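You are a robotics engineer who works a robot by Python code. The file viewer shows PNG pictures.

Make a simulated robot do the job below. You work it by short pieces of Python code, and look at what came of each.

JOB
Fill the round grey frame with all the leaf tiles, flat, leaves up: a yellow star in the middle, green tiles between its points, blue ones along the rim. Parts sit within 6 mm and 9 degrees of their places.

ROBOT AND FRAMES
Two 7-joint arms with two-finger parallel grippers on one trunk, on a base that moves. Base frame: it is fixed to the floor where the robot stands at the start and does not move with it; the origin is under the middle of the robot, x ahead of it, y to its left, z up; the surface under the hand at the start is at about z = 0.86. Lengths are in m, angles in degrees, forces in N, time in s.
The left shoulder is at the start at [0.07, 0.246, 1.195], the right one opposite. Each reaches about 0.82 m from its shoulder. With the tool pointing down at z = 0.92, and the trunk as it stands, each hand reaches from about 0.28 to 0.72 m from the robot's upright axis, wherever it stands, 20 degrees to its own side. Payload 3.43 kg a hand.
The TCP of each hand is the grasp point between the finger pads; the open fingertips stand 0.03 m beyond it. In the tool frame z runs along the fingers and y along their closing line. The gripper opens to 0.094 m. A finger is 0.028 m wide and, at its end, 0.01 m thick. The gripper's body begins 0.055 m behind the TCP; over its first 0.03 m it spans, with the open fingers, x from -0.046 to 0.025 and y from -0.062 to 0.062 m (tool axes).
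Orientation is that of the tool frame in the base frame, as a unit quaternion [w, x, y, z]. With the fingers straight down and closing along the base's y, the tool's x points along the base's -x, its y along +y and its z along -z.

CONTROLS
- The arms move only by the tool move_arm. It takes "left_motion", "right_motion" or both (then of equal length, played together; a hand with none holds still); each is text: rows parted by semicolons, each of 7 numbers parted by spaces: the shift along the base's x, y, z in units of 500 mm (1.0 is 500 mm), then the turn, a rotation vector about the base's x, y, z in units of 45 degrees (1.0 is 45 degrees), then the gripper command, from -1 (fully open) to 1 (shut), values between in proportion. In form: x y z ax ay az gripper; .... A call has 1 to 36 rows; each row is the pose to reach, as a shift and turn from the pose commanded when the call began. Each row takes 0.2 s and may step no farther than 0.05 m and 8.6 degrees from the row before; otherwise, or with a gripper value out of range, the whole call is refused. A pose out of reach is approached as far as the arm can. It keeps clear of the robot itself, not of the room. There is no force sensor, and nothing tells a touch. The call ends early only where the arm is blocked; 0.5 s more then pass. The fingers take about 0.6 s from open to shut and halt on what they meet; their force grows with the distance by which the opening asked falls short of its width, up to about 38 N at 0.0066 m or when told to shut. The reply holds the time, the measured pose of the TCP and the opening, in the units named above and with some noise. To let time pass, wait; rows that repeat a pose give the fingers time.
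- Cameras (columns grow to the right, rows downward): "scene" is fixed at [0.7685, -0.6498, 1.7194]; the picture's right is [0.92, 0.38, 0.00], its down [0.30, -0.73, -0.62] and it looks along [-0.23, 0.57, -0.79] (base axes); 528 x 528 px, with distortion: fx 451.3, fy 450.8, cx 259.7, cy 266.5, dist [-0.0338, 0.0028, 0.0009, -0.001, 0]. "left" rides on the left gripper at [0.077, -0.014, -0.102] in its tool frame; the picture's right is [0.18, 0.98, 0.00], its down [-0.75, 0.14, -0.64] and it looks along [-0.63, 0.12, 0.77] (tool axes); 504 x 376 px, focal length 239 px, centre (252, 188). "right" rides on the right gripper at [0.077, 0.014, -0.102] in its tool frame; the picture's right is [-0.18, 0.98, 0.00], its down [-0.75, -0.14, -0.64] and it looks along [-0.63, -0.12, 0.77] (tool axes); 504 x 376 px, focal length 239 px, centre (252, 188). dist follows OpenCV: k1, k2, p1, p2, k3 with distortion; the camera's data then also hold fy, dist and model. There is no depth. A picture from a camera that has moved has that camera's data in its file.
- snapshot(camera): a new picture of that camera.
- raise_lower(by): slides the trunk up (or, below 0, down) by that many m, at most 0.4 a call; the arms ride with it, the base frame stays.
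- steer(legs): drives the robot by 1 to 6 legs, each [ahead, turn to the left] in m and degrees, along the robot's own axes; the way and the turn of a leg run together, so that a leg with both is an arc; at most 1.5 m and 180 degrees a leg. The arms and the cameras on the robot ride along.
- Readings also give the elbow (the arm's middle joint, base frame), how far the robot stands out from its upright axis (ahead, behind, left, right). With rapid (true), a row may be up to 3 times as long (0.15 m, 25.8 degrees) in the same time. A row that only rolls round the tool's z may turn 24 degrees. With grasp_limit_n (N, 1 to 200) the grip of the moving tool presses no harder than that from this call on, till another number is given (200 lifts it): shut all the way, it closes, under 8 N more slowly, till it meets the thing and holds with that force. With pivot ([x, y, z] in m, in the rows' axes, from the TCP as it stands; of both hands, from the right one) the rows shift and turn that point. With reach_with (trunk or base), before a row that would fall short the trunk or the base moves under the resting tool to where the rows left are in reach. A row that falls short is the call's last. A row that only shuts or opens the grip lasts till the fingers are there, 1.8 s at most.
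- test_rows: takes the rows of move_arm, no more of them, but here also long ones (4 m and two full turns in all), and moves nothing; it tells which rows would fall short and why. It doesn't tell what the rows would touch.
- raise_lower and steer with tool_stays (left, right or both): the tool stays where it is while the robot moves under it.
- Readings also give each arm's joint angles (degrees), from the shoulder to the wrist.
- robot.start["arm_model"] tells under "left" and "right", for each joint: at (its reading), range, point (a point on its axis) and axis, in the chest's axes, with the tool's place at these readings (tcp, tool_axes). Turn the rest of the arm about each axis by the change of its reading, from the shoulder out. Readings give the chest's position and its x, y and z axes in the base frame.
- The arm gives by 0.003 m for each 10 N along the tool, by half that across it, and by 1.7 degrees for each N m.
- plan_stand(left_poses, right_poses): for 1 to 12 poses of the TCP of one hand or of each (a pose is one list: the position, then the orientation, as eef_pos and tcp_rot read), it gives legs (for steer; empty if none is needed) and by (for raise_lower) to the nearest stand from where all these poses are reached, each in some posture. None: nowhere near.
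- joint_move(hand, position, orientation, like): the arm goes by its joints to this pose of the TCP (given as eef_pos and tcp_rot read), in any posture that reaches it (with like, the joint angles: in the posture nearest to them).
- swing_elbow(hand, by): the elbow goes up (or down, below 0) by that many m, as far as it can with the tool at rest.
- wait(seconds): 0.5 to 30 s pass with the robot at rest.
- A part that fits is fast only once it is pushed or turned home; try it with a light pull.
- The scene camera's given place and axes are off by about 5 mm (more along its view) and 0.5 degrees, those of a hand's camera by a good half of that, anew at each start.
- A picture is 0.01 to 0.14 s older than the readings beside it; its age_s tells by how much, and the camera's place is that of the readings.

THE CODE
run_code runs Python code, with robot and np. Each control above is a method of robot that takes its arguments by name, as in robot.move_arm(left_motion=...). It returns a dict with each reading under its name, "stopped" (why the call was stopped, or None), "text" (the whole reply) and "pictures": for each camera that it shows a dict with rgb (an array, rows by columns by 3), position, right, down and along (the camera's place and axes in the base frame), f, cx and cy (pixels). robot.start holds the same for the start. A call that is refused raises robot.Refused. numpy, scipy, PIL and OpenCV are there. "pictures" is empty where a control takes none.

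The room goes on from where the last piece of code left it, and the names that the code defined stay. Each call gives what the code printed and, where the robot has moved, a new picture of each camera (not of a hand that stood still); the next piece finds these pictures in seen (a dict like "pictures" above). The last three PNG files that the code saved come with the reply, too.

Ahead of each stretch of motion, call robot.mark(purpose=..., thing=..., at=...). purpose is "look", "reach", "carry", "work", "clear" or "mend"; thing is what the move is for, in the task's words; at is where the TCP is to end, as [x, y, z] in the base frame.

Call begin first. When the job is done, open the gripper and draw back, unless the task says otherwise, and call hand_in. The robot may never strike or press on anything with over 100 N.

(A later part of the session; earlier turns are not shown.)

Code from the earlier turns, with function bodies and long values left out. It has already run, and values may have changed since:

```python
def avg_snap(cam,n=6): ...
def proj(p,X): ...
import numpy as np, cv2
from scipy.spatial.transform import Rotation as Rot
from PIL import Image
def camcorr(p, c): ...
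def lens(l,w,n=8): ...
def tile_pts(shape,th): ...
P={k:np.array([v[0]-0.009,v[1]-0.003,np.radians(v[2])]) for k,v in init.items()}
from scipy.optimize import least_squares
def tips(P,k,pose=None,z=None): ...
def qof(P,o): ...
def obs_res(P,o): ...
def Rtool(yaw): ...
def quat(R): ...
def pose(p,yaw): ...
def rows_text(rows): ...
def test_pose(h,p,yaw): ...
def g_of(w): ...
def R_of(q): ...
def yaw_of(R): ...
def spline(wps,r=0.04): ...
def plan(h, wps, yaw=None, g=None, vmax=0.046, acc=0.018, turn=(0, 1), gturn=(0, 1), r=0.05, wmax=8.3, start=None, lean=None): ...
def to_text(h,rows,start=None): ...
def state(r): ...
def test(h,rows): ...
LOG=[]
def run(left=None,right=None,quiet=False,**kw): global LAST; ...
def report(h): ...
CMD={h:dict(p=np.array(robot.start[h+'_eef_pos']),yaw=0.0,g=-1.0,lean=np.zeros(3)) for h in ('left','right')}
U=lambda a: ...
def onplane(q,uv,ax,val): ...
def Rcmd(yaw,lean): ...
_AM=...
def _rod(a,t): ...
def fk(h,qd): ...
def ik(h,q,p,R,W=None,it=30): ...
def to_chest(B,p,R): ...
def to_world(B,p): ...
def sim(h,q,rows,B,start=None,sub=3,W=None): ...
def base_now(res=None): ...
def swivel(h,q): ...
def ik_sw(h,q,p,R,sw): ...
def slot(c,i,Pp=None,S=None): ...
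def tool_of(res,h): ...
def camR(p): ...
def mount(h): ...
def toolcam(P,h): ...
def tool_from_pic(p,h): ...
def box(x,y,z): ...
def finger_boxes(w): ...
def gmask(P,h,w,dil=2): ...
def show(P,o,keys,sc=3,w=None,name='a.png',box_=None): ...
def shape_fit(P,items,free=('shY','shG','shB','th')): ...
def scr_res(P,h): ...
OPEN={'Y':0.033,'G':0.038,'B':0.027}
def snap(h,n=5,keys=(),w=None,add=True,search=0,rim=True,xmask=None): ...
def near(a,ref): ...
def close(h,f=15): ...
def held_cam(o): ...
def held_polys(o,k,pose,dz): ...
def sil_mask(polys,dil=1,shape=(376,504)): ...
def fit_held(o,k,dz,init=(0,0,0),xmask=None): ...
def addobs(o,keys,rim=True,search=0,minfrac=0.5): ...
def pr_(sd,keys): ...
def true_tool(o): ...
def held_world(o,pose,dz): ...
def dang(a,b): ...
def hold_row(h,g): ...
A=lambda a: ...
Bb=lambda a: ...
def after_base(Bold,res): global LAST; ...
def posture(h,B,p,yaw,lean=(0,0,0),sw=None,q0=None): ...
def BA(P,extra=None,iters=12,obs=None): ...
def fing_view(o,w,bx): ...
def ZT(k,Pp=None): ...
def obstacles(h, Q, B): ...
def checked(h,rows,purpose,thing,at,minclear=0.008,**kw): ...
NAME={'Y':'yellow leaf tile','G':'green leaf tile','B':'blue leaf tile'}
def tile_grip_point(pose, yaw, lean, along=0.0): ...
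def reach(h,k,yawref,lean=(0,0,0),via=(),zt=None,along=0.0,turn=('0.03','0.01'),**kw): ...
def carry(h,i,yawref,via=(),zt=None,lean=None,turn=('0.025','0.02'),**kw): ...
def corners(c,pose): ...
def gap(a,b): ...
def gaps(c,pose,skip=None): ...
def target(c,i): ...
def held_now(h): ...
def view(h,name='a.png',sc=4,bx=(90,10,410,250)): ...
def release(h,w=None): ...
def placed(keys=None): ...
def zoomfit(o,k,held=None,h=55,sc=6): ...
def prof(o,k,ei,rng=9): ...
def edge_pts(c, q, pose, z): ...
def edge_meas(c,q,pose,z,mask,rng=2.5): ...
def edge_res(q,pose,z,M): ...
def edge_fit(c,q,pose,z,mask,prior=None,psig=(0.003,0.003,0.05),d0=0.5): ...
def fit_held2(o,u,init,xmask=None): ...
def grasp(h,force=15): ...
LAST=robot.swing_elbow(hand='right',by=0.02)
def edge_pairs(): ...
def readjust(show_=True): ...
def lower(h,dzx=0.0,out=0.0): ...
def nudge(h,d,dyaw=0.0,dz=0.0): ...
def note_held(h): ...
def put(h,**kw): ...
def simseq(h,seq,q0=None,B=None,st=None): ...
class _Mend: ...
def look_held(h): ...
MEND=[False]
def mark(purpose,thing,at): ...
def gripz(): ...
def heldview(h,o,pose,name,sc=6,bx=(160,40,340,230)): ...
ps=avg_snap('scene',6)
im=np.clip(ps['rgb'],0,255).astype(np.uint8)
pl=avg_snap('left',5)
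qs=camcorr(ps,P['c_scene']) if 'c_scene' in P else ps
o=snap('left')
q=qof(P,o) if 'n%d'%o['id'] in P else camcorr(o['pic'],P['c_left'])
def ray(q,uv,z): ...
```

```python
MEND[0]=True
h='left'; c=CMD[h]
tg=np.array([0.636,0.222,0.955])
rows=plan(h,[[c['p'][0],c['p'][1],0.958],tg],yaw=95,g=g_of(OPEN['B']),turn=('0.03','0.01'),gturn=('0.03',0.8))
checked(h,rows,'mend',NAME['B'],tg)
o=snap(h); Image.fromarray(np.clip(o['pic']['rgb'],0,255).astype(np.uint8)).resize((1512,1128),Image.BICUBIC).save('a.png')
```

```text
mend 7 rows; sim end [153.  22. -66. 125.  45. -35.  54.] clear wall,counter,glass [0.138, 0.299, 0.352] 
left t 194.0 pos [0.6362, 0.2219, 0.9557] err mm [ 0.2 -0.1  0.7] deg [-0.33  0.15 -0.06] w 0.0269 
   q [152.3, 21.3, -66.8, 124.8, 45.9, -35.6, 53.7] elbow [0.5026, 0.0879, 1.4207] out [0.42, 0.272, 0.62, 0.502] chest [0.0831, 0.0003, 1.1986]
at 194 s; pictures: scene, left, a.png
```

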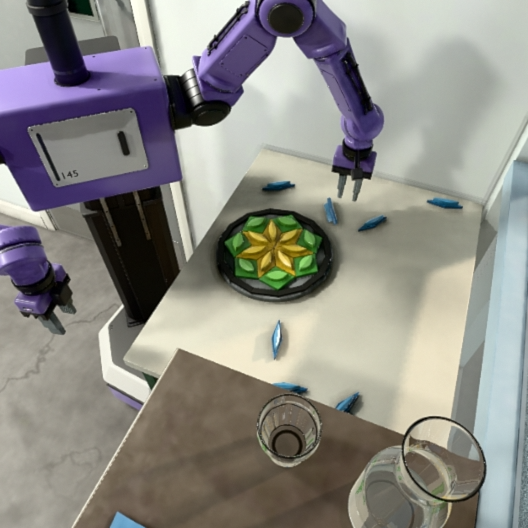

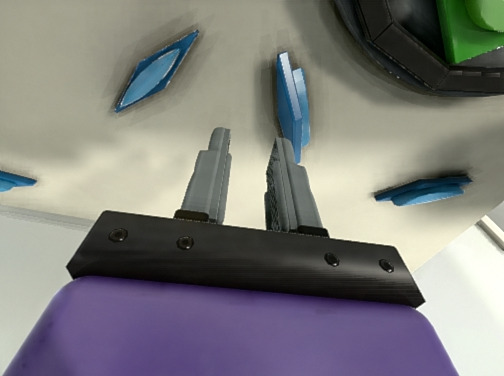

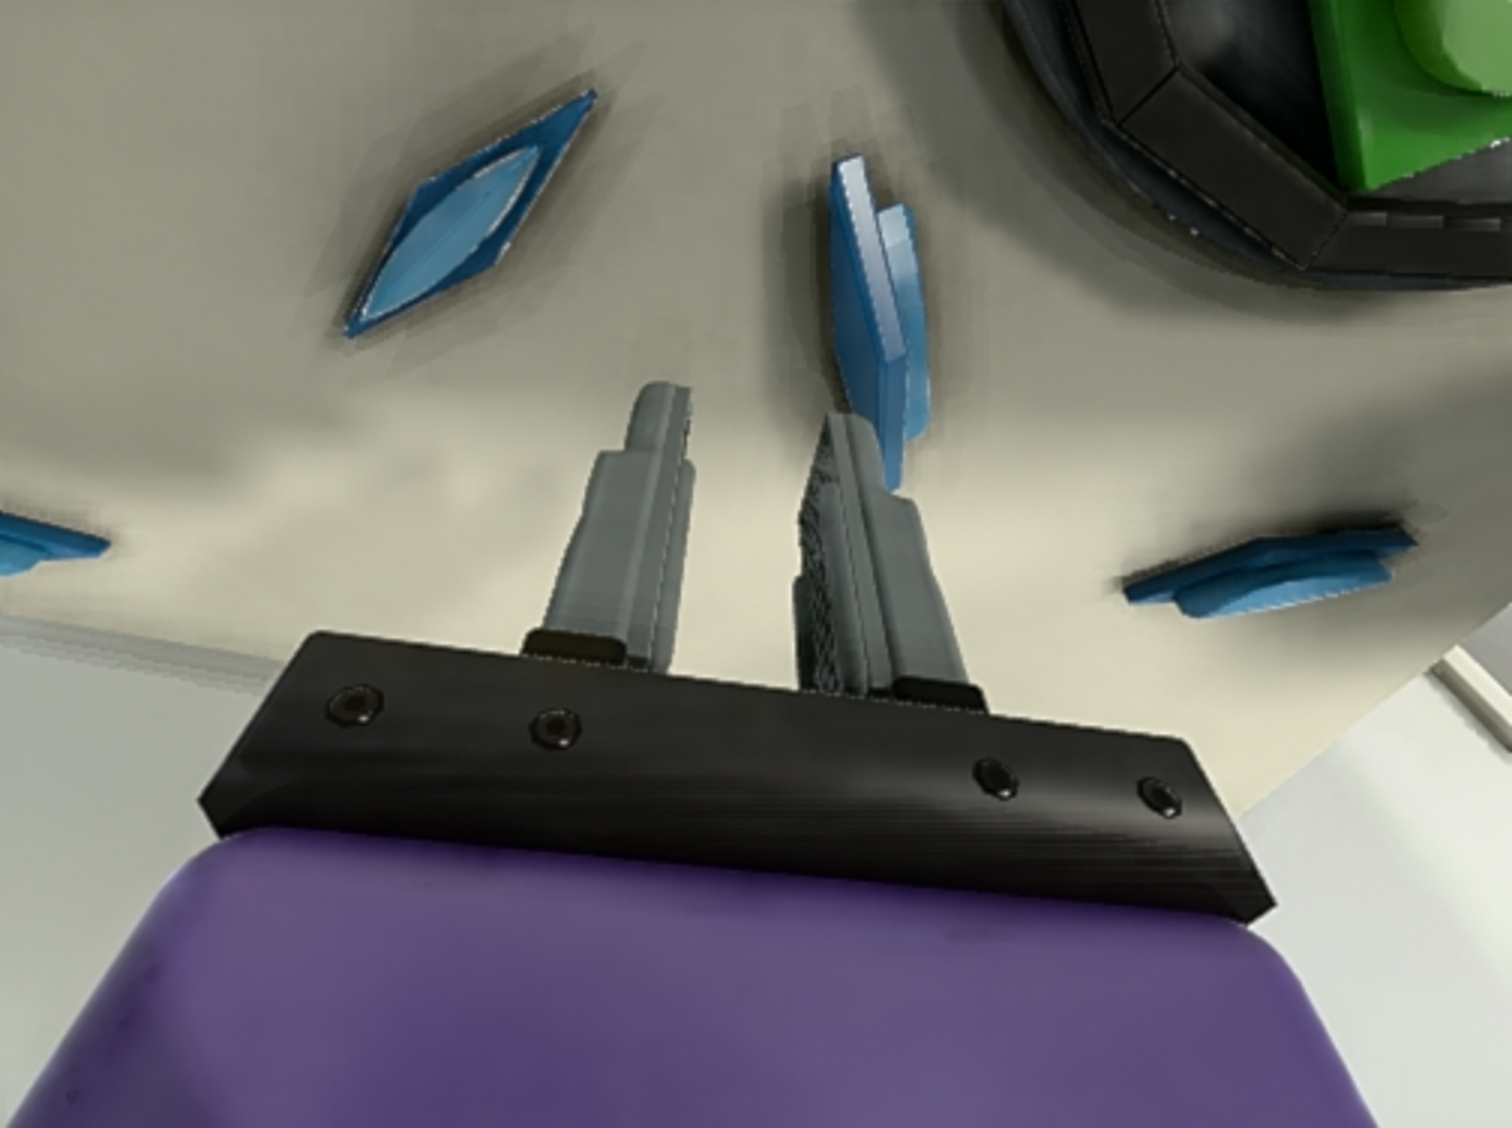

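```python
o=snap('left',8); oS=o
addobs(o,['B3','B1','G7p'],search=0.001); BA(P,iters=4); q=qof(P,o); print(list(o['tiles']),len(o['rim']),np.round(P['n%d'%o['id']]*1e3,1))
bx=(255,40,335,175); sc=10
def crop(rgb,bx,sc): return np.array(Image.fromarray(np.clip(rgb,0,255).astype(np.uint8)[bx[1]:bx[3],bx[0]:bx[2]]).resize(((bx[2]-bx[0])*sc,(bx[3]-bx[1])*sc),Image.BICUBIC))
Image.fromarray(crop(o['pic']['rgb'],bx,sc)).save('a.png')
ps=avg_snap('scene',8); bs=(312,188,352,232); Image.fromarray(crop(ps['rgb'],bs,22)).save('b.png')
print(q['position'])
```

```text
['B3', 'B1'] 2 [ 0.  -0.7 -1.1  0.7  0.5 -0.3]
[0.6564 0.1419 1.0606]
at 194 s; pictures: a.png, b.png
```

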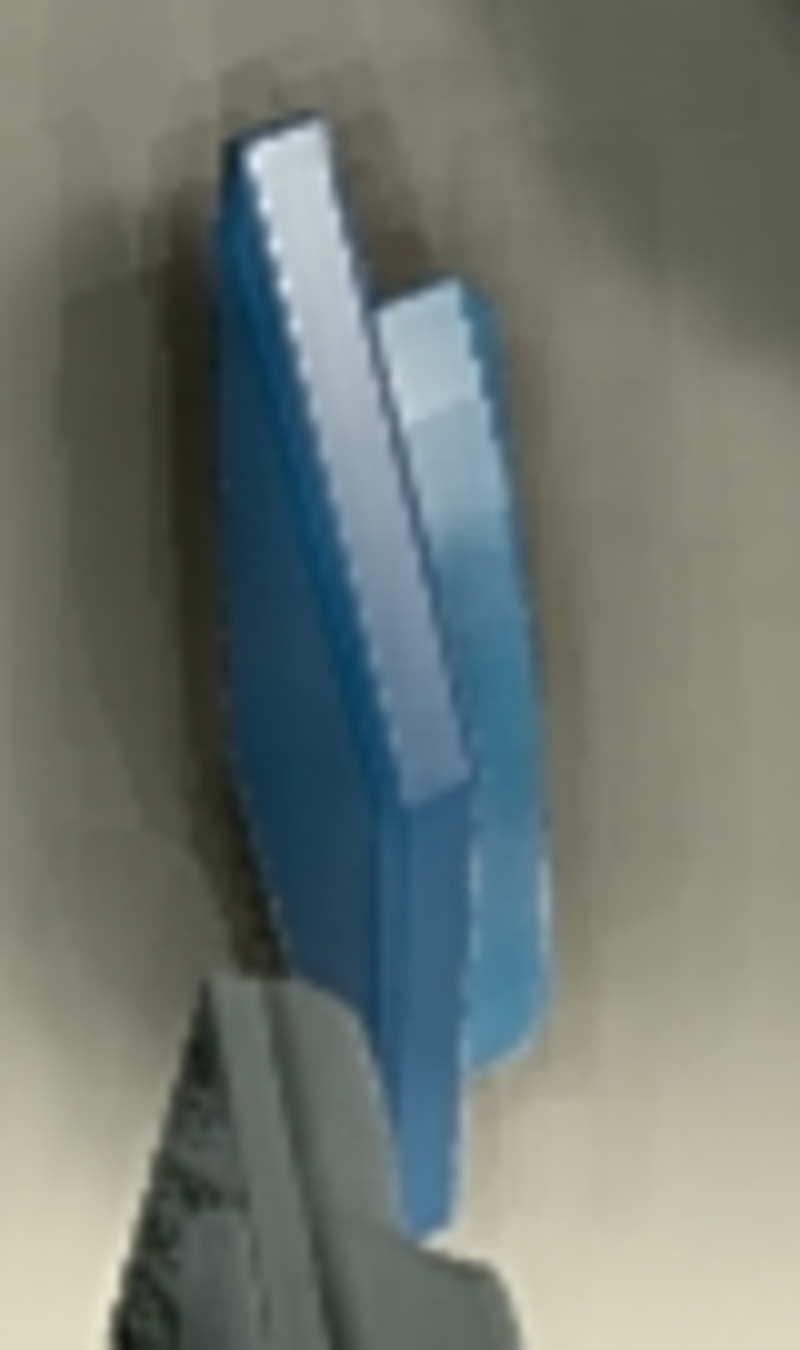

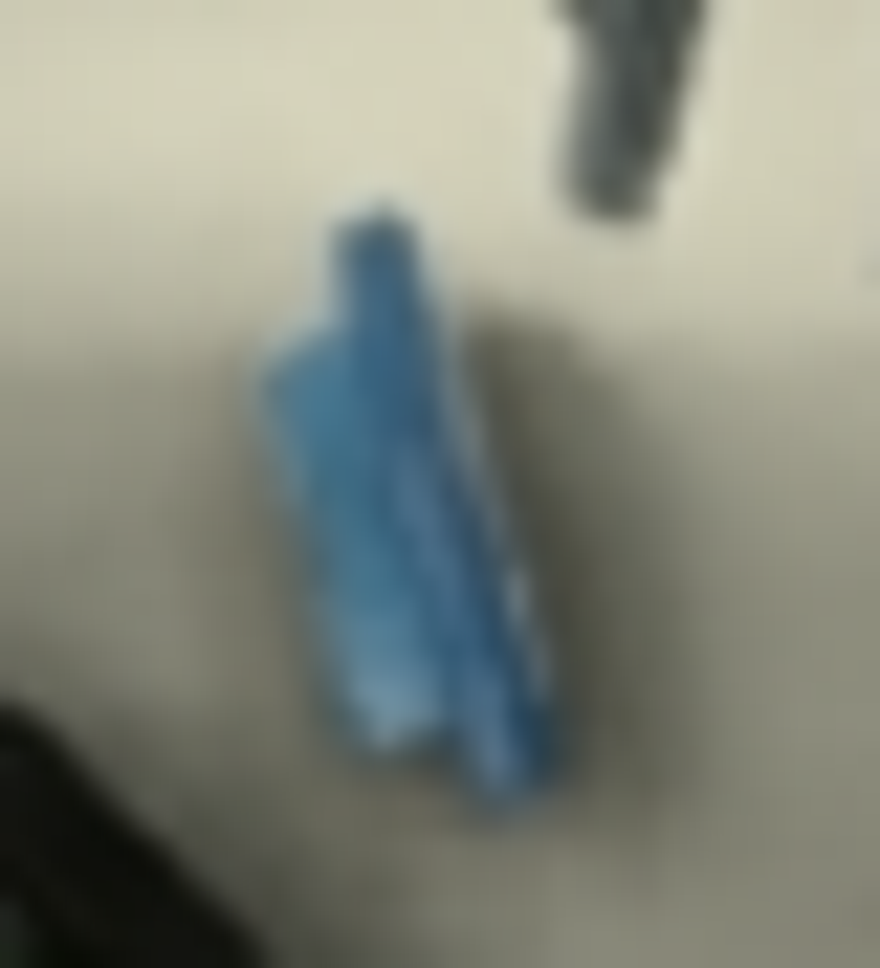

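```python
A_,B_=0.0475,0.0113; t_=0.0078
L=np.array([[-A_,0,t_],[-A_,0,0.0018],[0,-B_,t_],[0,-B_,0.0018],[A_,0,t_],[A_,0,0.0018],[0,B_-0.0015,0],[-0.0327,0,t_],[-0.0327,0,0.0160]])
U=(np.array([(322,113),(243,146),(472,778),(405,806),(452,1225),(408,1243),(231,755),(378,310),(463,277)])+.5)/10-.5+[255,40]
qs=camcorr(ps,P['c_scene'])
Ls=np.array([[-A_,0,0.004],[A_,0,0.004],[-0.0327,0,0.015],[0.0327,0,0.015]]); Us=(np.array([(520,805),(378,215),(385,755),(275,360)])+.5)/22-.5+[312,188]
lf=lens(0.0327,0.006)
hull=np.vstack([[[A_,0,t_],[-A_,0,t_],[0,B_,t_],[0,-B_,t_],[A_,0,.0018],[-A_,0,.0018],[0,B_,.0018],[0,-B_,.0018],[0,B_-.0015,0],[0,-B_+.0015,0],[A_-.005,0,0],[-A_+.005,0,0]],np.c_[lf,np.full(len(lf),0.0162)],[[0.02,0,0.019],[-0.02,0,0.019]]])
R0=np.stack([[0,1,0],[0,0,-1],[-1,0,0]],1).astype(float)
def pose6(x): return Rot.from_rotvec(x[3:6]).as_matrix()@R0,x[:3]
def res6(x):
    R,T=pose6(x); return np.r_[(proj(q,L@R.T+T)-U).ravel()/0.4,(proj(qs,Ls@R.T+T)-Us).ravel()/0.9,((hull@R.T+T)[:,2].min()-P['z0'][0])/0.0005]
r=least_squares(res6,[0.61,0.21,0.872,0,0,0],x_scale=[.001]*3+[.02]*3); RS,TS=pose6(r.x)
print(np.round(r.fun,1)); print('T',TS,'\naxes (columns x,y,z)\n',np.round(RS,3)); print('sd',np.sqrt(np.diag(np.linalg.inv(r.jac.T@r.jac)))*[1e3,1e3,1e3,57,57,57])
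print('yaw',np.degrees(np.arctan2(RS[1,0],RS[0,0])),'pitch',np.degrees(np.arcsin(RS[2,0])),'leaf dir elevation',np.degrees(np.arcsin(RS[2,2])))
Hw=hull@RS.T+TS; print(np.round((Hw[:,2]-P['z0'][0])*1e3,1))
im=crop(o['pic']['rgb'],bx,sc)
for w in tile_pts(P['shB'],P['th']):
    cv2.polylines(im,[np.round(((proj(q,w@RS.T+TS)-bx[:2]+.5)*sc-.5)*16).astype(np.int32)],True,(255,0,255),1,cv2.LINE_AA,4)
Image.fromarray(im).save('a.png')
```

```text
[ 1.2 -2.6  2.4 -4.4  1.2  1.3  1.7  1.1  0.2 -1.1 -2.3  0.7  6.9 -2.2 -6.5  3.9 -4.2  3.4 -0.1 -1.  -0.7  0.6  1.  -1.4  1.4 -0.9 -0.6]
T [0.607  0.2118 0.8734] 
axes (columns x,y,z)
 [[-0.472  0.359 -0.805]
 [ 0.882  0.205 -0.425]
 [ 0.012 -0.91  -0.414]]
sd [0.1561 0.1509 0.4375 0.5181 1.0243 0.2406]
yaw 118.1401937434882 pitch 0.6940012716297917 leaf dir elevation -24.427775820630735
[10.6  9.4 -0.3 20.3 13.1 11.9  2.2 22.8  4.3 22.1 13.7 12.7  6.1  3.9  2.2  1.3  1.1  1.5  2.6  4.5  6.9  9.2 10.8 11.7 12.  11.5 10.4  8.6  5.6
  5.1]
at 194 s; pictures: a.png
```

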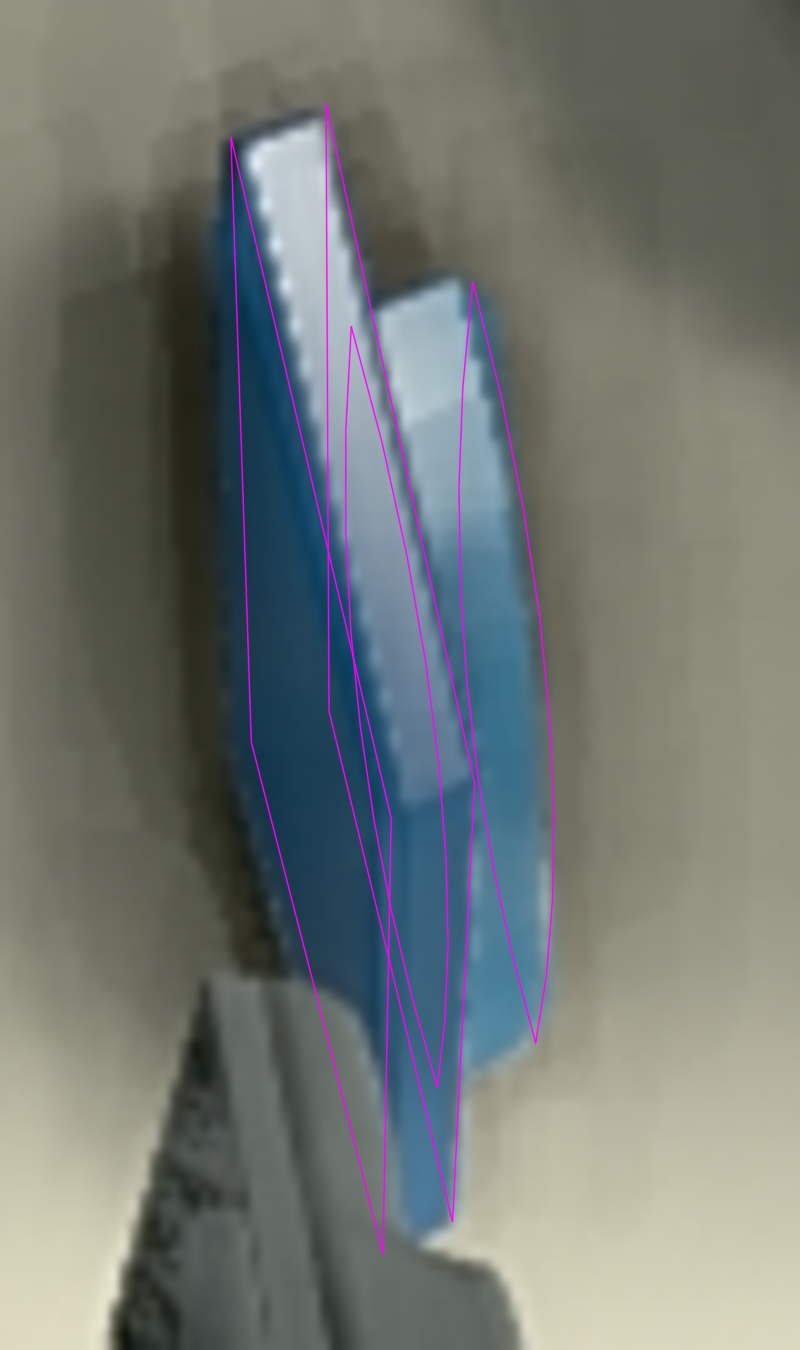

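```python
def sim2d(path,N=240,seed=0,dt=0.001,T=None,lean=0.0):
    # path: list of (t,u_face,h_tip) in s, mm. cross-section model, sequential impulses
    rg=np.random.default_rng(seed); mt=rg.uniform(0.25,1.0,N); mf=rg.uniform(0.6,1.5,N); zw=rg.uniform(17.3,19,N); rid=rg.uniform(0,3,N); ch=rg.uniform(0.3,2,N)
    du=rg.uniform(-1.5,1.5,N); dh=rg.uniform(-0.5,2.5,N); zc=7.3; one=np.ones(N)
    # local: a=-z (towards base), b=-y (up)
    def poly(l): return np.stack([np.stack([-(z*one-zc),y*one],-1) for y,z in l],1)
    V1=poly([(-11.3,7.8),(-11.3,ch),(-11.3+ch,0),(11.3-ch,0),(11.3,ch),(11.3,7.8)]); V2=poly([(-6,4),(6,4),(6,zw),(0,zw+rid+.01),(-6,zw)])
    V=np.concatenate([V1,V2[:,2:]],1)
    th=np.arctan2(5.3,zw-7.8); rot=lambda V,th:np.stack([np.cos(th)[:,None]*V[...,0]-np.sin(th)[:,None]*V[...,1],np.sin(th)[:,None]*V[...,0]+np.cos(th)[:,None]*V[...,1]],-1)
    x=np.c_[-6.5+du,-rot(V,th)[...,1].min(1)]; v=np.zeros((N,2)); w=np.zeros(N); I=6.5**2
    path=np.array(path,float); T=path[-1,0]+0.4; idx=np.arange(N)
    fn=np.array([np.cos(lean),np.sin(lean)]); fd=np.array([np.sin(lean),-np.cos(lean)])
    for t in np.arange(0,T,dt):
        F=np.array([np.interp(t,path[:,0],path[:,1]),np.interp(t,path[:,0],path[:,2])]); Fv=(np.array([np.interp(t+dt,path[:,0],path[:,1]),np.interp(t+dt,path[:,0],path[:,2])])-F)/dt
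        Fc=F+np.c_[0*dh,dh]; v[:,1]-=9810*dt; r=rot(V,th); W=r+x[:,None]; C=[]
        o_=np.argsort(W[...,1],1)[:,:2]
        for j in range(2): C.append((r[idx,o_[:,j]],np.tile([0,1.],(N,1)),W[idx,o_[:,j],1],np.zeros(2),mt))
        d=W-Fc[:,None]; a=d@fn; b=d@fd; dist=np.maximum(np.maximum(a,b),-10-a); o_=np.argsort(dist,1)[:,:2]
        for j in range(2):
            k=o_[:,j]; n=np.where((a[idx,k]>b[idx,k])[:,None],fn,fd); C.append((r[idx,k],n,dist[idx,k],Fv,mf))
        for VV in (V1,V2):
            Wp=rot(VV,th)+x[:,None]; E=np.roll(Wp,-1,1)-Wp; n=np.stack([E[...,1],-E[...,0]],-1); n/=np.linalg.norm(n,axis=-1,keepdims=True)
            n*=np.sign(((Wp-Wp.mean(1,keepdims=True))*n).sum(-1))[...,None]
            for cp in (Fc,Fc-8*fn):
                s=((cp[:,None]-Wp)*n).sum(-1); k=s.argmax(1); C.append((cp-x,-n[idx,k],s[idx,k],Fv,mf))
        C=[c for c in C if (c[2]<0.3).any()]; ln=np.zeros((len(C),N)); lt=ln.copy()
        for it in range(6):
            for j,(rr,n,g,vo,mu) in enumerate(C):
                rn=rr[:,0]*n[:,1]-rr[:,1]*n[:,0]; vn=((v-vo)*n).sum(1)+w*rn; tgt=np.where(g>0,-g/dt,np.minimum(-g*0.1/dt,60))
                new=np.maximum(ln[j]+(tgt-vn)/(1+rn*rn/I),0); dl=new-ln[j]; ln[j]=new; v+=dl[:,None]*n; w+=dl*rn/I
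                tt=np.c_[-n[:,1],n[:,0]]; rt=rr[:,0]*tt[:,1]-rr[:,1]*tt[:,0]; vt=((v-vo)*tt).sum(1)+w*rt
                new=np.clip(lt[j]-vt/(1+rt*rt/I),-mu*ln[j],mu*ln[j]); dl=new-lt[j]; lt[j]=new; v+=dl[:,None]*tt; w+=dl*rt/I
        x+=v*dt; th+=w*dt
    return np.degrees(th),x,dict(mt=mt,mf=mf,rid=rid,dh=dh,du=du,ch=ch)
import time
def tryp(pts,v=30,**kw):
    pts=np.array(pts,float); t=np.r_[0,np.cumsum(np.linalg.norm(np.diff(pts,axis=0),axis=1))]/v; t0=time.time()
    th,x,pa=sim2d(np.c_[t,pts],**kw); ok=np.abs(th+90)<5
    print(pts.tolist(),kw,'flat %.2f'%ok.mean(),'back %.2f'%(th>10).mean(),'u',np.round(np.percentile(x[ok,0],[5,50,95]),1) if ok.any() else None,'by mt<.5 %.2f'%ok[pa['mt']<.5].mean(),'%.1fs'%(time.time()-t0)); return th,x,pa
tryp([(-21,2),(-19,2.5),(-4,16),(6,18)]);
tryp([(-21,2),(-19,2.5),(-8,14),(8,19)]);
tryp([(-21,2),(-19,2),(6,19)]);
tryp([(-21,2),(-19,2),(10,18)]);
tryp([(-16,15),(-2,18.5),(12,23)]);
```

```text
[[-21.0, 2.0], [-19.0, 2.5], [-4.0, 16.0], [6.0, 18.0]] {} flat 0.88 back 0.00 u [20.1 26.6 29.6] by mt<.5 0.80 12.2s
[[-21.0, 2.0], [-19.0, 2.5], [-8.0, 14.0], [8.0, 19.0]] {} flat 0.95 back 0.00 u [19.8 26.5 30.3] by mt<.5 0.86 11.7s
[[-21.0, 2.0], [-19.0, 2.0], [6.0, 19.0]] {} flat 0.95 back 0.00 u [22.6 25.7 28.4] by mt<.5 0.83 10.5s
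[[-21.0, 2.0], [-19.0, 2.0], [10.0, 18.0]] {} flat 0.95 back 0.00 u [26.5 30.2 33.6] by mt<.5 0.83 12.6s
[[-16.0, 15.0], [-2.0, 18.5], [12.0, 23.0]] {} flat 0.08 back 0.38 u [15.  16.3 18.5] by mt<.5 0.13 11.6s
at 194 s; pictures: none, as the robot has not moved
```

```python
th,x,pa=tryp([(-21,1.5),(-19,1.5),(7,19)],N=200); bad=np.abs(th+90)>5
for k in pa: print(k,np.round(pa[k][bad],2))
print(np.round(th[bad]))
tryp([(-21,1.5),(-18,1.5),(-7,12),(8,19)],N=200);
tryp([(-19,2.5),(-17,2.5),(9,19)],N=200,lean=np.radians(12));
tryp([(-21,1.5),(-19,1.5),(7,19)],N=200,v=70);
```

```text
[[-21.0, 1.5], [-19.0, 1.5], [7.0, 19.0]] {'N': 200} flat 0.98 back 0.00 u [23.1 25.9 28.6] by mt<.5 0.96 10.1s
mt [0.26 0.25 0.86]
mf [0.78 0.95 1.31]
rid [1.97 1.14 2.96]
dh [0.45 2.13 2.31]
du [-0.19 -1.38  0.31]
ch [1.47 1.1  0.58]
[  0.   0. -29.]
[[-21.0, 1.5], [-18.0, 1.5], [-7.0, 12.0], [8.0, 19.0]] {'N': 200} flat 0.99 back 0.00 u [21.4 24.6 28.2] by mt<.5 0.96 10.3s
[[-19.0, 2.5], [-17.0, 2.5], [9.0, 19.0]] {'N': 200, 'lean': np.float64(0.20943951023931956)} flat 0.98 back 0.01 u [24.2 27.8 31. ] by mt<.5 0.96 9.3s
[[-21.0, 1.5], [-19.0, 1.5], [7.0, 19.0]] {'N': 200} flat 1.00 back 0.00 u [22.9 26.  28.8] by mt<.5 1.00 3.7s
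at 194 s; pictures: none, as the robot has not moved
```

```python
h='left'; c=CMD[h]; ya=np.arctan2(RS[1,0],RS[0,0]); e=np.array([np.sin(ya),-np.cos(ya),0]); ax_=np.array([np.cos(ya),np.sin(ya),0])
t,R=true_tool(oS); off=(t-c['p']); print('true-cmd',off*1e3, 'extent u',np.round([((Hw-TS)@e).min()*1e3,((Hw-TS)@e).max()*1e3],1))
WO=0.050
def tcp_at(uf,hh): return np.r_[(TS+e*(uf*1e-3+WO/2)-0.7*off)[:2],P['z0'][0]+hh*1e-3+0.030]
g=tcp_at(-22,1.8)
rows=plan(h,[g+[0,0,0.045],g],yaw=np.degrees(ya),g=g_of(WO),turn=(0,0.55),gturn=(0,0.3),acc=0.008,r=0.018)
print(np.round(rows[:,:5],3))
checked(h,rows,'mend',NAME['B'],g)
o=snap(h); addobs(o,['B3','B1'],search=0.001); BA(P,iters=3); q=qof(P,o); bx=(170,30,340,230); sc=6; im=crop(o['pic']['rgb'],bx,sc)
for w in tile_pts(P['shB'],P['th']):
    cv2.polylines(im,[np.round(((proj(q,w@RS.T+TS)-bx[:2]+.5)*sc-.5)*16).astype(np.int32)],True,(255,0,255),1,cv2.LINE_AA,4)
Image.fromarray(im).save('a.png'); t,R=true_tool(o); print('face u',((t-TS)@e-LAST[h+'_grip_width']/2)*1e3,'tip h',(t[2]-0.03-P['z0'][0])*1e3,'along',(t-TS)@ax_*1e3)
```

```text
true-cmd [ 0.0144 -1.2435  0.424 ] extent u [-17.3   4.1]
[[  0.632   0.221   0.952  97.755   0.319]
 [  0.623   0.218   0.946 104.056   0.074]
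 [  0.614   0.215   0.937 111.513  -0.064]
 [  0.61    0.214   0.924 118.14   -0.064]
 [  0.61    0.214   0.908 118.14   -0.064]
 [  0.61    0.214   0.897 118.14   -0.064]
 [  0.61    0.214   0.892 118.14   -0.064]]
mend 7 rows; sim end [149.  31. -61. 127.  55. -21.  60.] clear wall,counter,glass [0.139, 0.469, 0.518] 
left t 196.0 pos [0.6109, 0.2144, 0.8936] err mm [1.2 0.3 1.7] deg [-0.16 -0.04  0.11] w 0.0496 
   q [149.5, 30.7, -61.8, 127.3, 54.7, -21.5, 60.5] elbow [0.532, 0.1147, 1.393] out [0.42, 0.272, 0.594, 0.502] chest [0.0831, 0.0002, 1.1986]
face u -21.560532160230714 tip h 3.054353765099993 along -0.30941872647986757
at 196 s; pictures: scene, left, a.png
```

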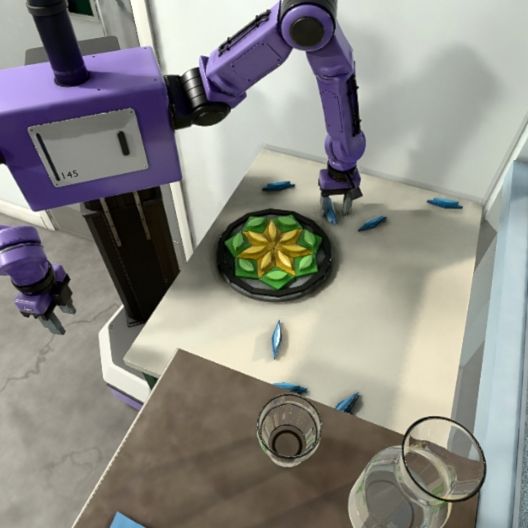

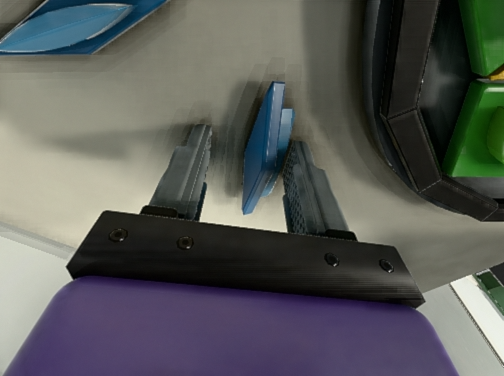

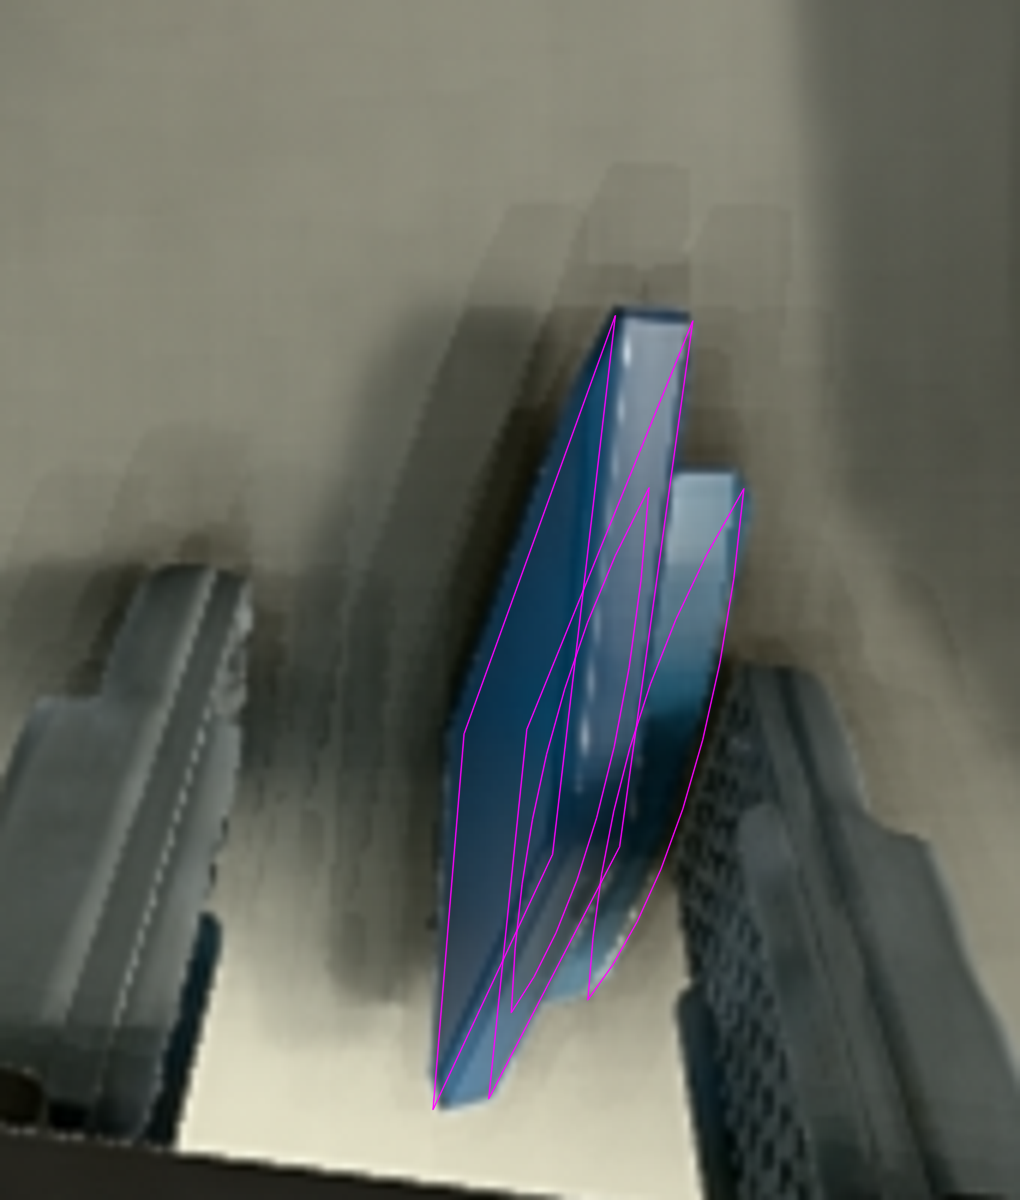

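```python
c=CMD[h]
rows=np.array([np.r_[tcp_at(uf,hh),c['yaw'],c['g'],c['lean']] for uf,hh in [(-17,1.8),(-6,9.5),(5,16.5),(8,18)]])
robot.mark(purpose='mend',thing=NAME['B'],at=[float(v) for v in rows[-1,:3]]); run(left=rows)
o=snap(h); Image.fromarray(crop(o['pic']['rgb'],(150,30,350,230),6)).save('a.png')
```

```text
left t 197.2 pos [0.635, 0.2288, 0.9078] err mm [-1.1  0.5 -0.3] deg [ 0.    0.   -0.15] w 0.0496 
   q [146.8, 28.9, -63.4, 122.2, 54.0, -29.4, 66.3] elbow [0.5334, 0.1022, 1.3914] out [0.42, 0.272, 0.624, 0.502] chest [0.0832, 0.0003, 1.1986]
at 197 s; pictures: scene, left, a.png
```

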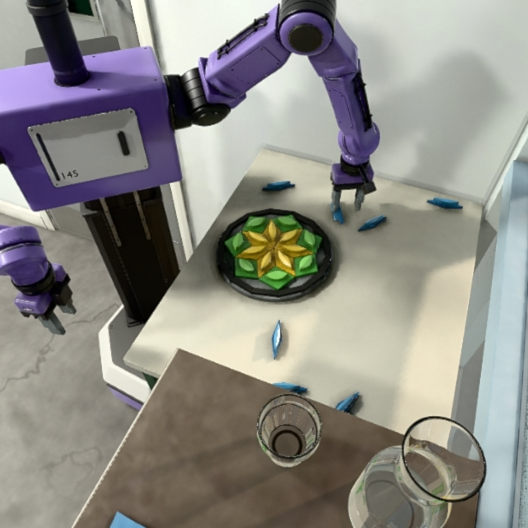

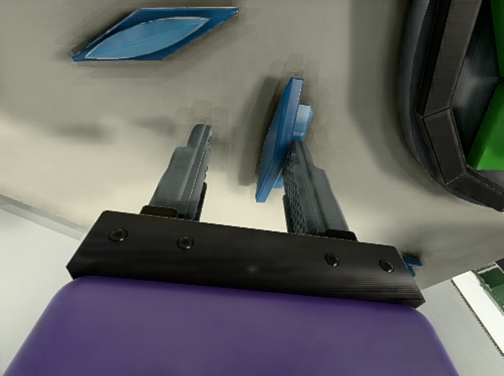

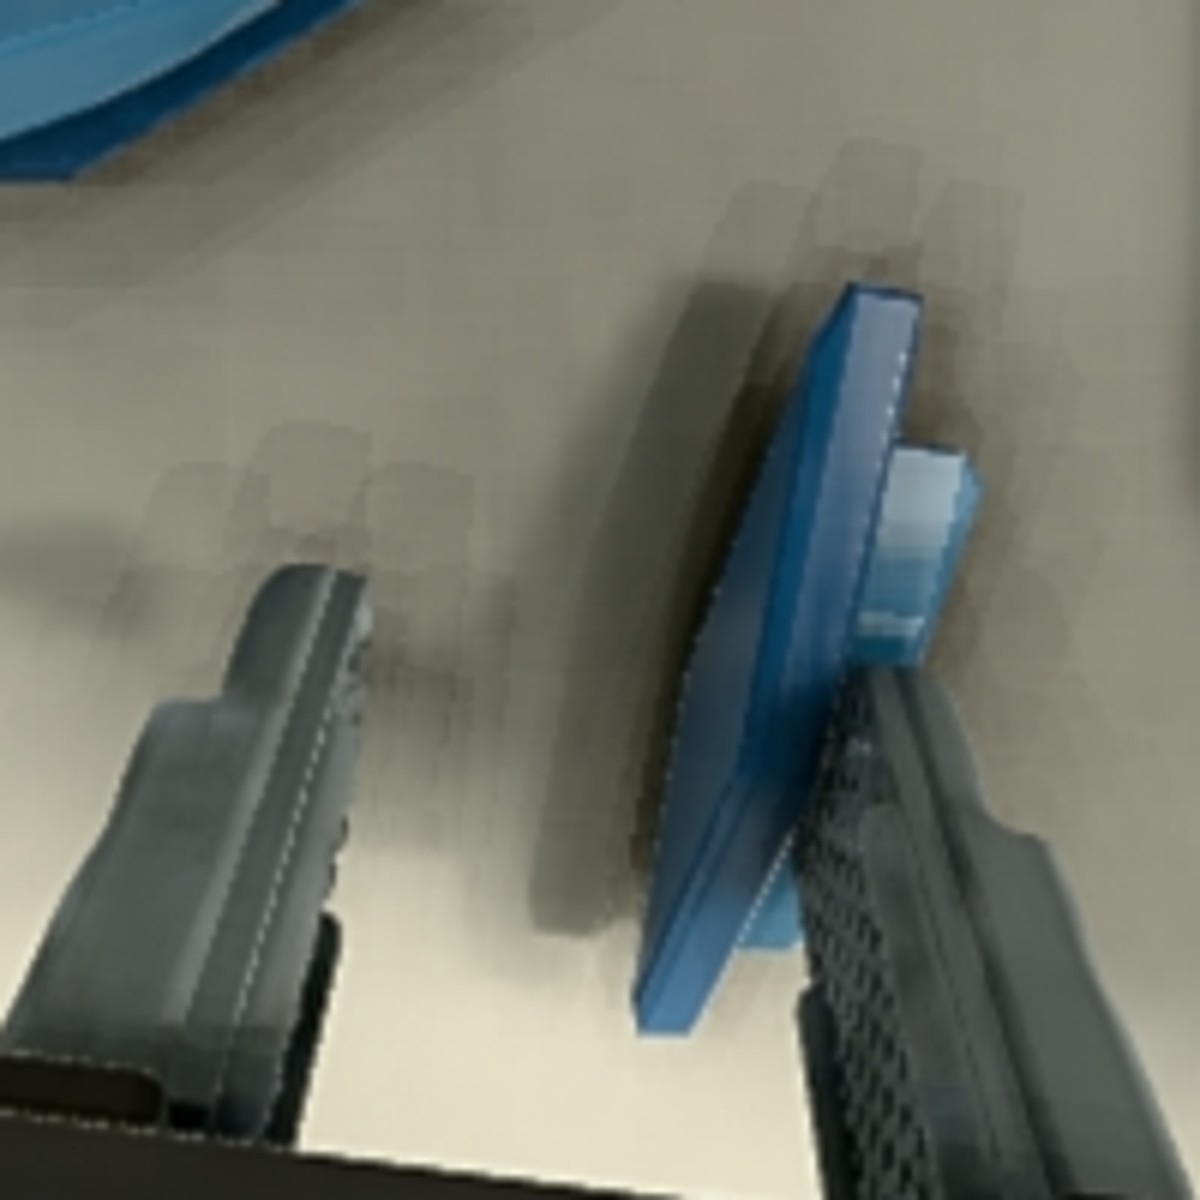

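```python
addobs(o,['B3'],search=0.001); BA(P,iters=3); q=qof(P,o); oS2=o
L=np.array([[-A_,0,t_],[-A_,0,0.0005],[0,-B_,0.0015],[0,-B_+.0012,0],[A_,0,t_],[A_,0,0.0005],[0,B_-0.0012,0],[-0.0335,0,0.0162]])
U=(np.array([(920,296),(850,286),(755,787),(742,765),(690,1033),(637,1028),(684,668),(963,452)])+.5)/6-.5+[150,30]
def res6(x):
    R,T=pose6(x); return np.r_[(proj(q,L@R.T+T)-U).ravel()/0.5,((hull@R.T+T)[:,2].min()-P['z0'][0])/0.0005]
r=least_squares(res6,np.r_[TS+0.02*e,Rot.from_matrix(RS@R0.T).as_rotvec()],x_scale=[.001]*3+[.02]*3); RS2,TS2=pose6(r.x)
print(np.round(r.fun,1)); print('T',TS2,'u',(TS2-TS)@e*1e3,'along',(TS2-TS)@ax_*1e3); print('sd',np.sqrt(np.diag(np.linalg.inv(r.jac.T@r.jac)))*[1e3,1e3,1e3,57,57,57])
print('yaw',np.degrees(np.arctan2(RS2[1,0],RS2[0,0])),'pitch',np.degrees(np.arcsin(RS2[2,0])),'leaf dir elevation',np.degrees(np.arcsin(RS2[2,2])))
t,R=true_tool(o); print('face u',((t-TS)@e-LAST[h+'_grip_width']/2)*1e3,'tip h',(t[2]-0.03-P['z0'][0])*1e3)
sec=np.array([[0,-B_,t_],[0,-B_,.0015],[0,B_,.0015],[0,B_,t_],[0,.006,.0165],[0,0,.0195],[0,-.006,.0165],[0,-.006,t_]])@RS2.T+TS2
print(np.round(np.c_[(sec-TS)@e,sec[:,2]-P['z0'][0]]*1e3,1))
bx=(150,30,350,230); sc=6; im=crop(o['pic']['rgb'],bx,sc)
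for w in tile_pts(P['shB'],[t_,0.0165]):
    cv2.polylines(im,[np.round(((proj(q,w@RS2.T+TS2)-bx[:2]+.5)*sc-.5)*16).astype(np.int32)],True,(255,0,255),1,cv2.LINE_AA,4)
qt=toolcam(P,h); w_=LAST[h+'_grip_width']
for s in (-1,1):
    pts=np.array([[0.014,s*w_/2,0.0],[0.014,s*w_/2,0.03],[-0.014,s*w_/2,0.03],[-0.014,s*w_/2,0.0]])
    cv2.polylines(im,[np.round(((proj(qt,pts)-bx[:2]+.5)*sc-.5)*16).astype(np.int32)],False,(255,255,0),1,cv2.LINE_AA,4)
Image.fromarray(im).save('a.png')
ps=avg_snap('scene',8); Image.fromarray(crop(ps['rgb'],(315,180,375,235),16)).save('b.png')
```

```text
[ 0.9 -0.6  0.3 -1.3  0.7 -1.8 -0.3  3.2 -1.3 -1.7 -0.9 -0.3  4.5  2.8 -3.9 -0.2  0.2]
T [0.6241 0.2203 0.8728] u 19.013655488046687 along -0.6107853474178985
sd [0.2148 0.1613 0.4261 0.4924 0.9858 0.248 ]
yaw 117.22469828699884 pitch -0.05601500612374587 leaf dir elevation -11.213086790545024
face u 8.019236896151968 tip h 17.855373573560485
[[ 9.2 22.3]
 [15.3 23.5]
 [19.7  1.3]
 [13.6  0.1]
 [ 4.   3.6]
 [-0.1  8.9]
 [ 1.7 15.4]
 [10.2 17.1]]
at 197 s; pictures: a.png, b.png
```

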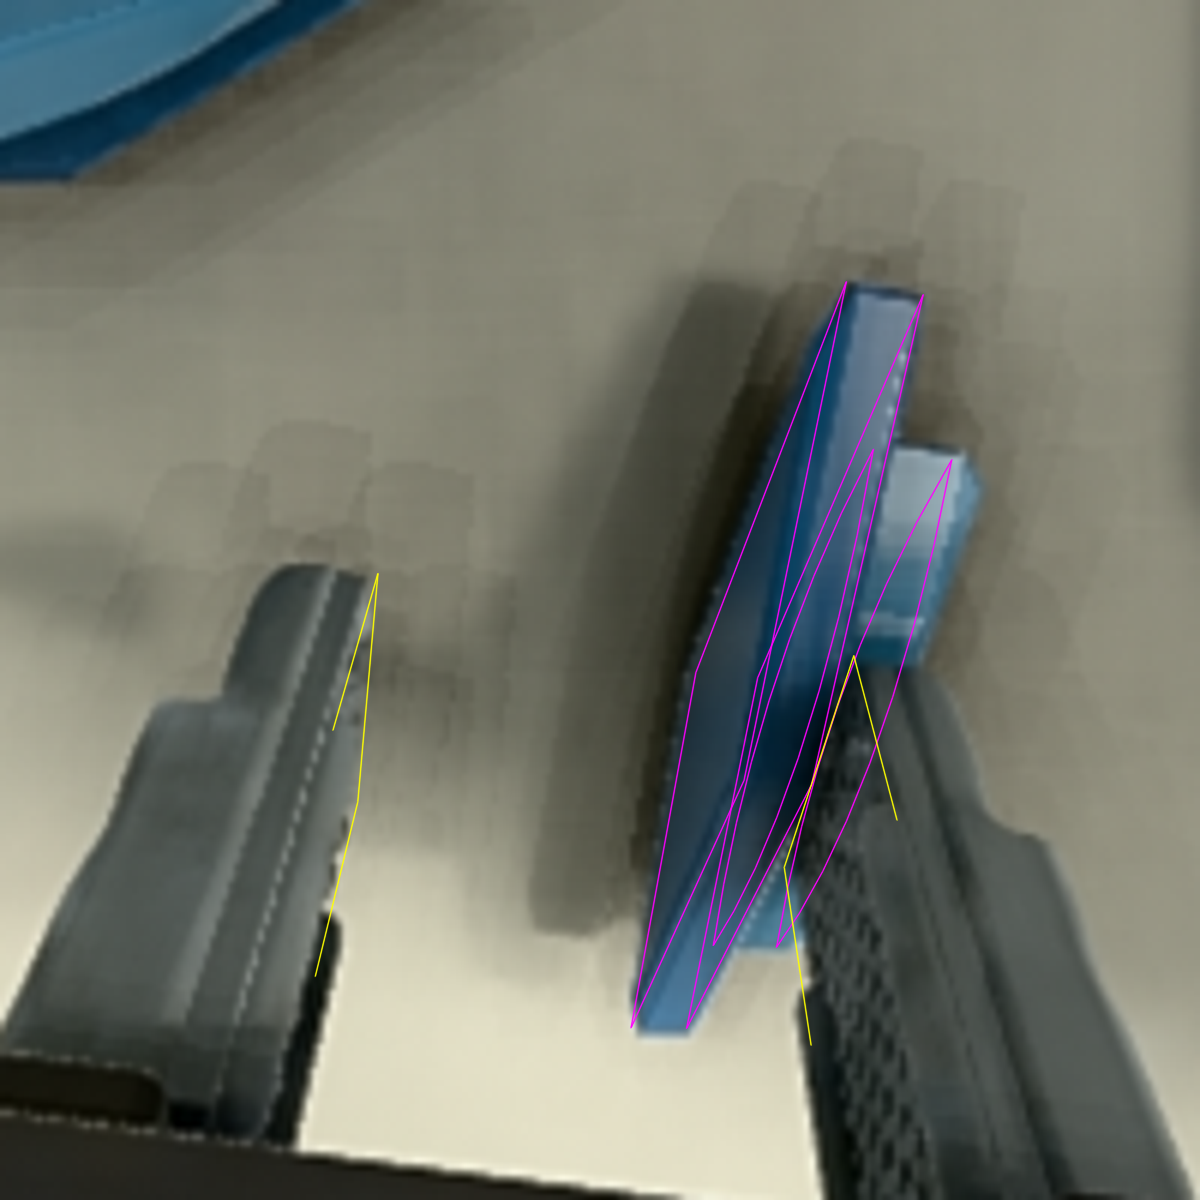

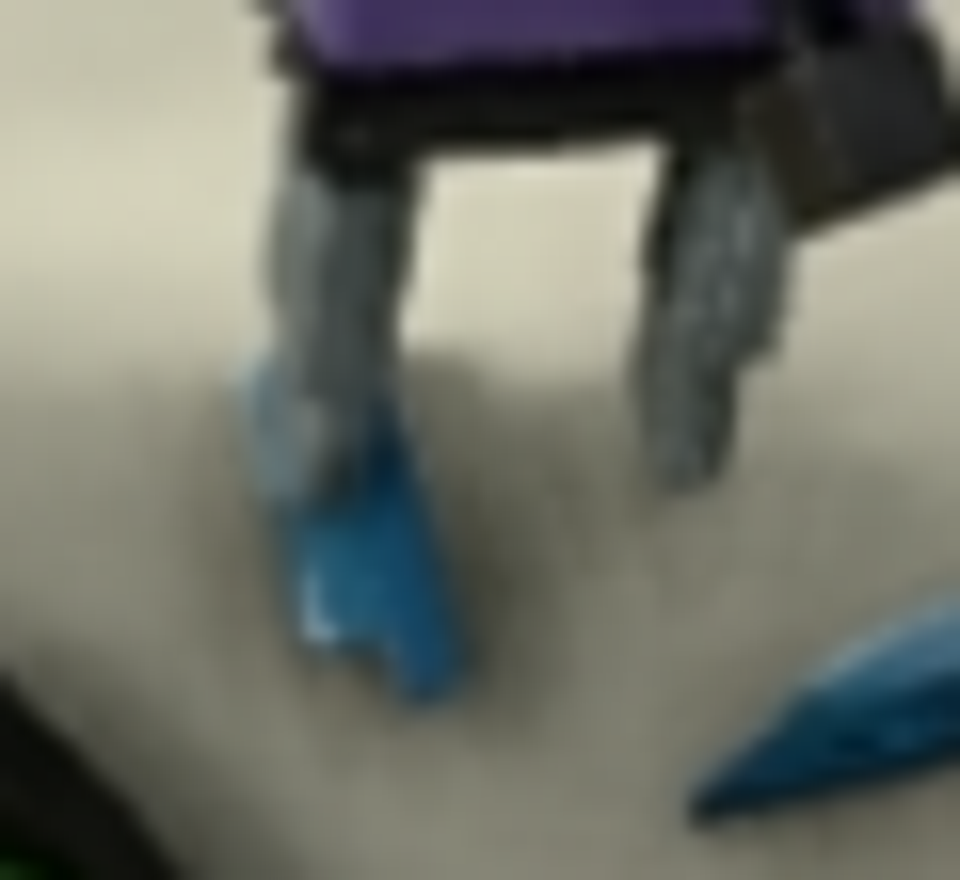

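```python
print(_AM['left'][5].T)
c=CMD[h]; t,R=true_tool(oS2); off=t-c['p']; print(off*1e3)
B=base_now(); q0=LAST['left_joint angles']
def roll_rows(st,ang,piv,n=None,lift=0.001):
    n=n or int(np.ceil(ang/8.0)); rows=[]
    for s in np.linspace(0,1,n+1)[1:]:
        a=ang*s; Rr=Rot.from_rotvec(ax_*np.radians(a)).as_matrix()
        rows.append(np.r_[piv+Rr@(st['p']-piv)+[0,0,lift*min(1,3*s)],st['yaw'],st['g'],[a,0,0]])
    return np.array(rows)
st=dict(c); st['p']=c['p']-e*0.018
piv=np.r_[st['p'][:2]+e[:2]*0.003,P['z0'][0]]
rows=np.vstack([np.r_[st['p'],st['yaw'],st['g'],st['lean']],roll_rows(st,48,piv)])
Q,E,er=sim(h,q0,rows,B); print(np.round(Q)); print(np.round(er*1e3,1),obstacles(h,Q,B)); print(test(h,rows))
```

```text
[[ -66.  -23. -147.    2. -164. -164. -172.]
 [ 170.  147.  147.  144.  164.  164.  172.]]
[-0.1197 -1.0111 -0.1698]
[[ 148.   28.  -63.  126.   54.  -26.   64.]
 [ 143.   29.  -63.  119.   53.  -41.   75.]
 [ 139.   33.  -63.  111.   51.  -54.   83.]
 [ 137.   37.  -61.  103.   50.  -66.   91.]
 [ 134.   43.  -59.   94.   49.  -78.   99.]
 [ 131.   49.  -55.   85.   49.  -90.  107.]
 [ 128.   57.  -49.   75.   50. -103.  116.]]
[0. 0. 0. 0. 0. 0. 0.] (np.float64(0.056), np.float64(0.464), np.float64(0.495))
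every row is in reach
at 197 s; pictures: scene
```

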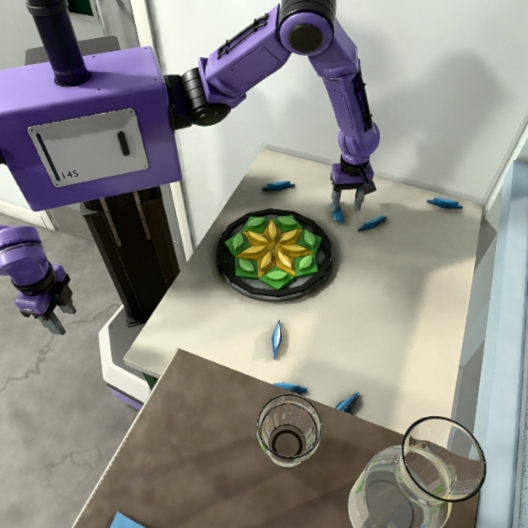

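```python
c=dict(CMD[h])
rows=np.array([np.r_[c['p']-e*d,c['yaw'],g_of(w),c['lean']] for d,w in [(0.005,0.036),(0.011,0.022),(0.015,0.012)]]+[np.r_[c['p']-e*0.015,c['yaw'],1.0,c['lean']]])
robot.mark(purpose='mend',thing=NAME['B'],at=[float(v) for v in rows[-1,:3]]); run(left=rows,grasp_limit_n=12)
o=snap(h); Image.fromarray(crop(o['pic']['rgb'],(150,30,350,230),6)).save('a.png')
```

```text
left t 201.2 pos [0.6229, 0.222, 0.9127] err mm [0.  0.8 4.6] deg [ 0.08 -0.31  0.01] w 0.0001 
   q [148.4, 27.3, -63.7, 125.4, 54.1, -27.5, 64.8] elbow [0.5275, 0.0965, 1.3987] out [0.42, 0.272, 0.609, 0.504] chest [0.0831, -0.0003, 1.1979]
at 201 s; pictures: scene, left, a.png
```

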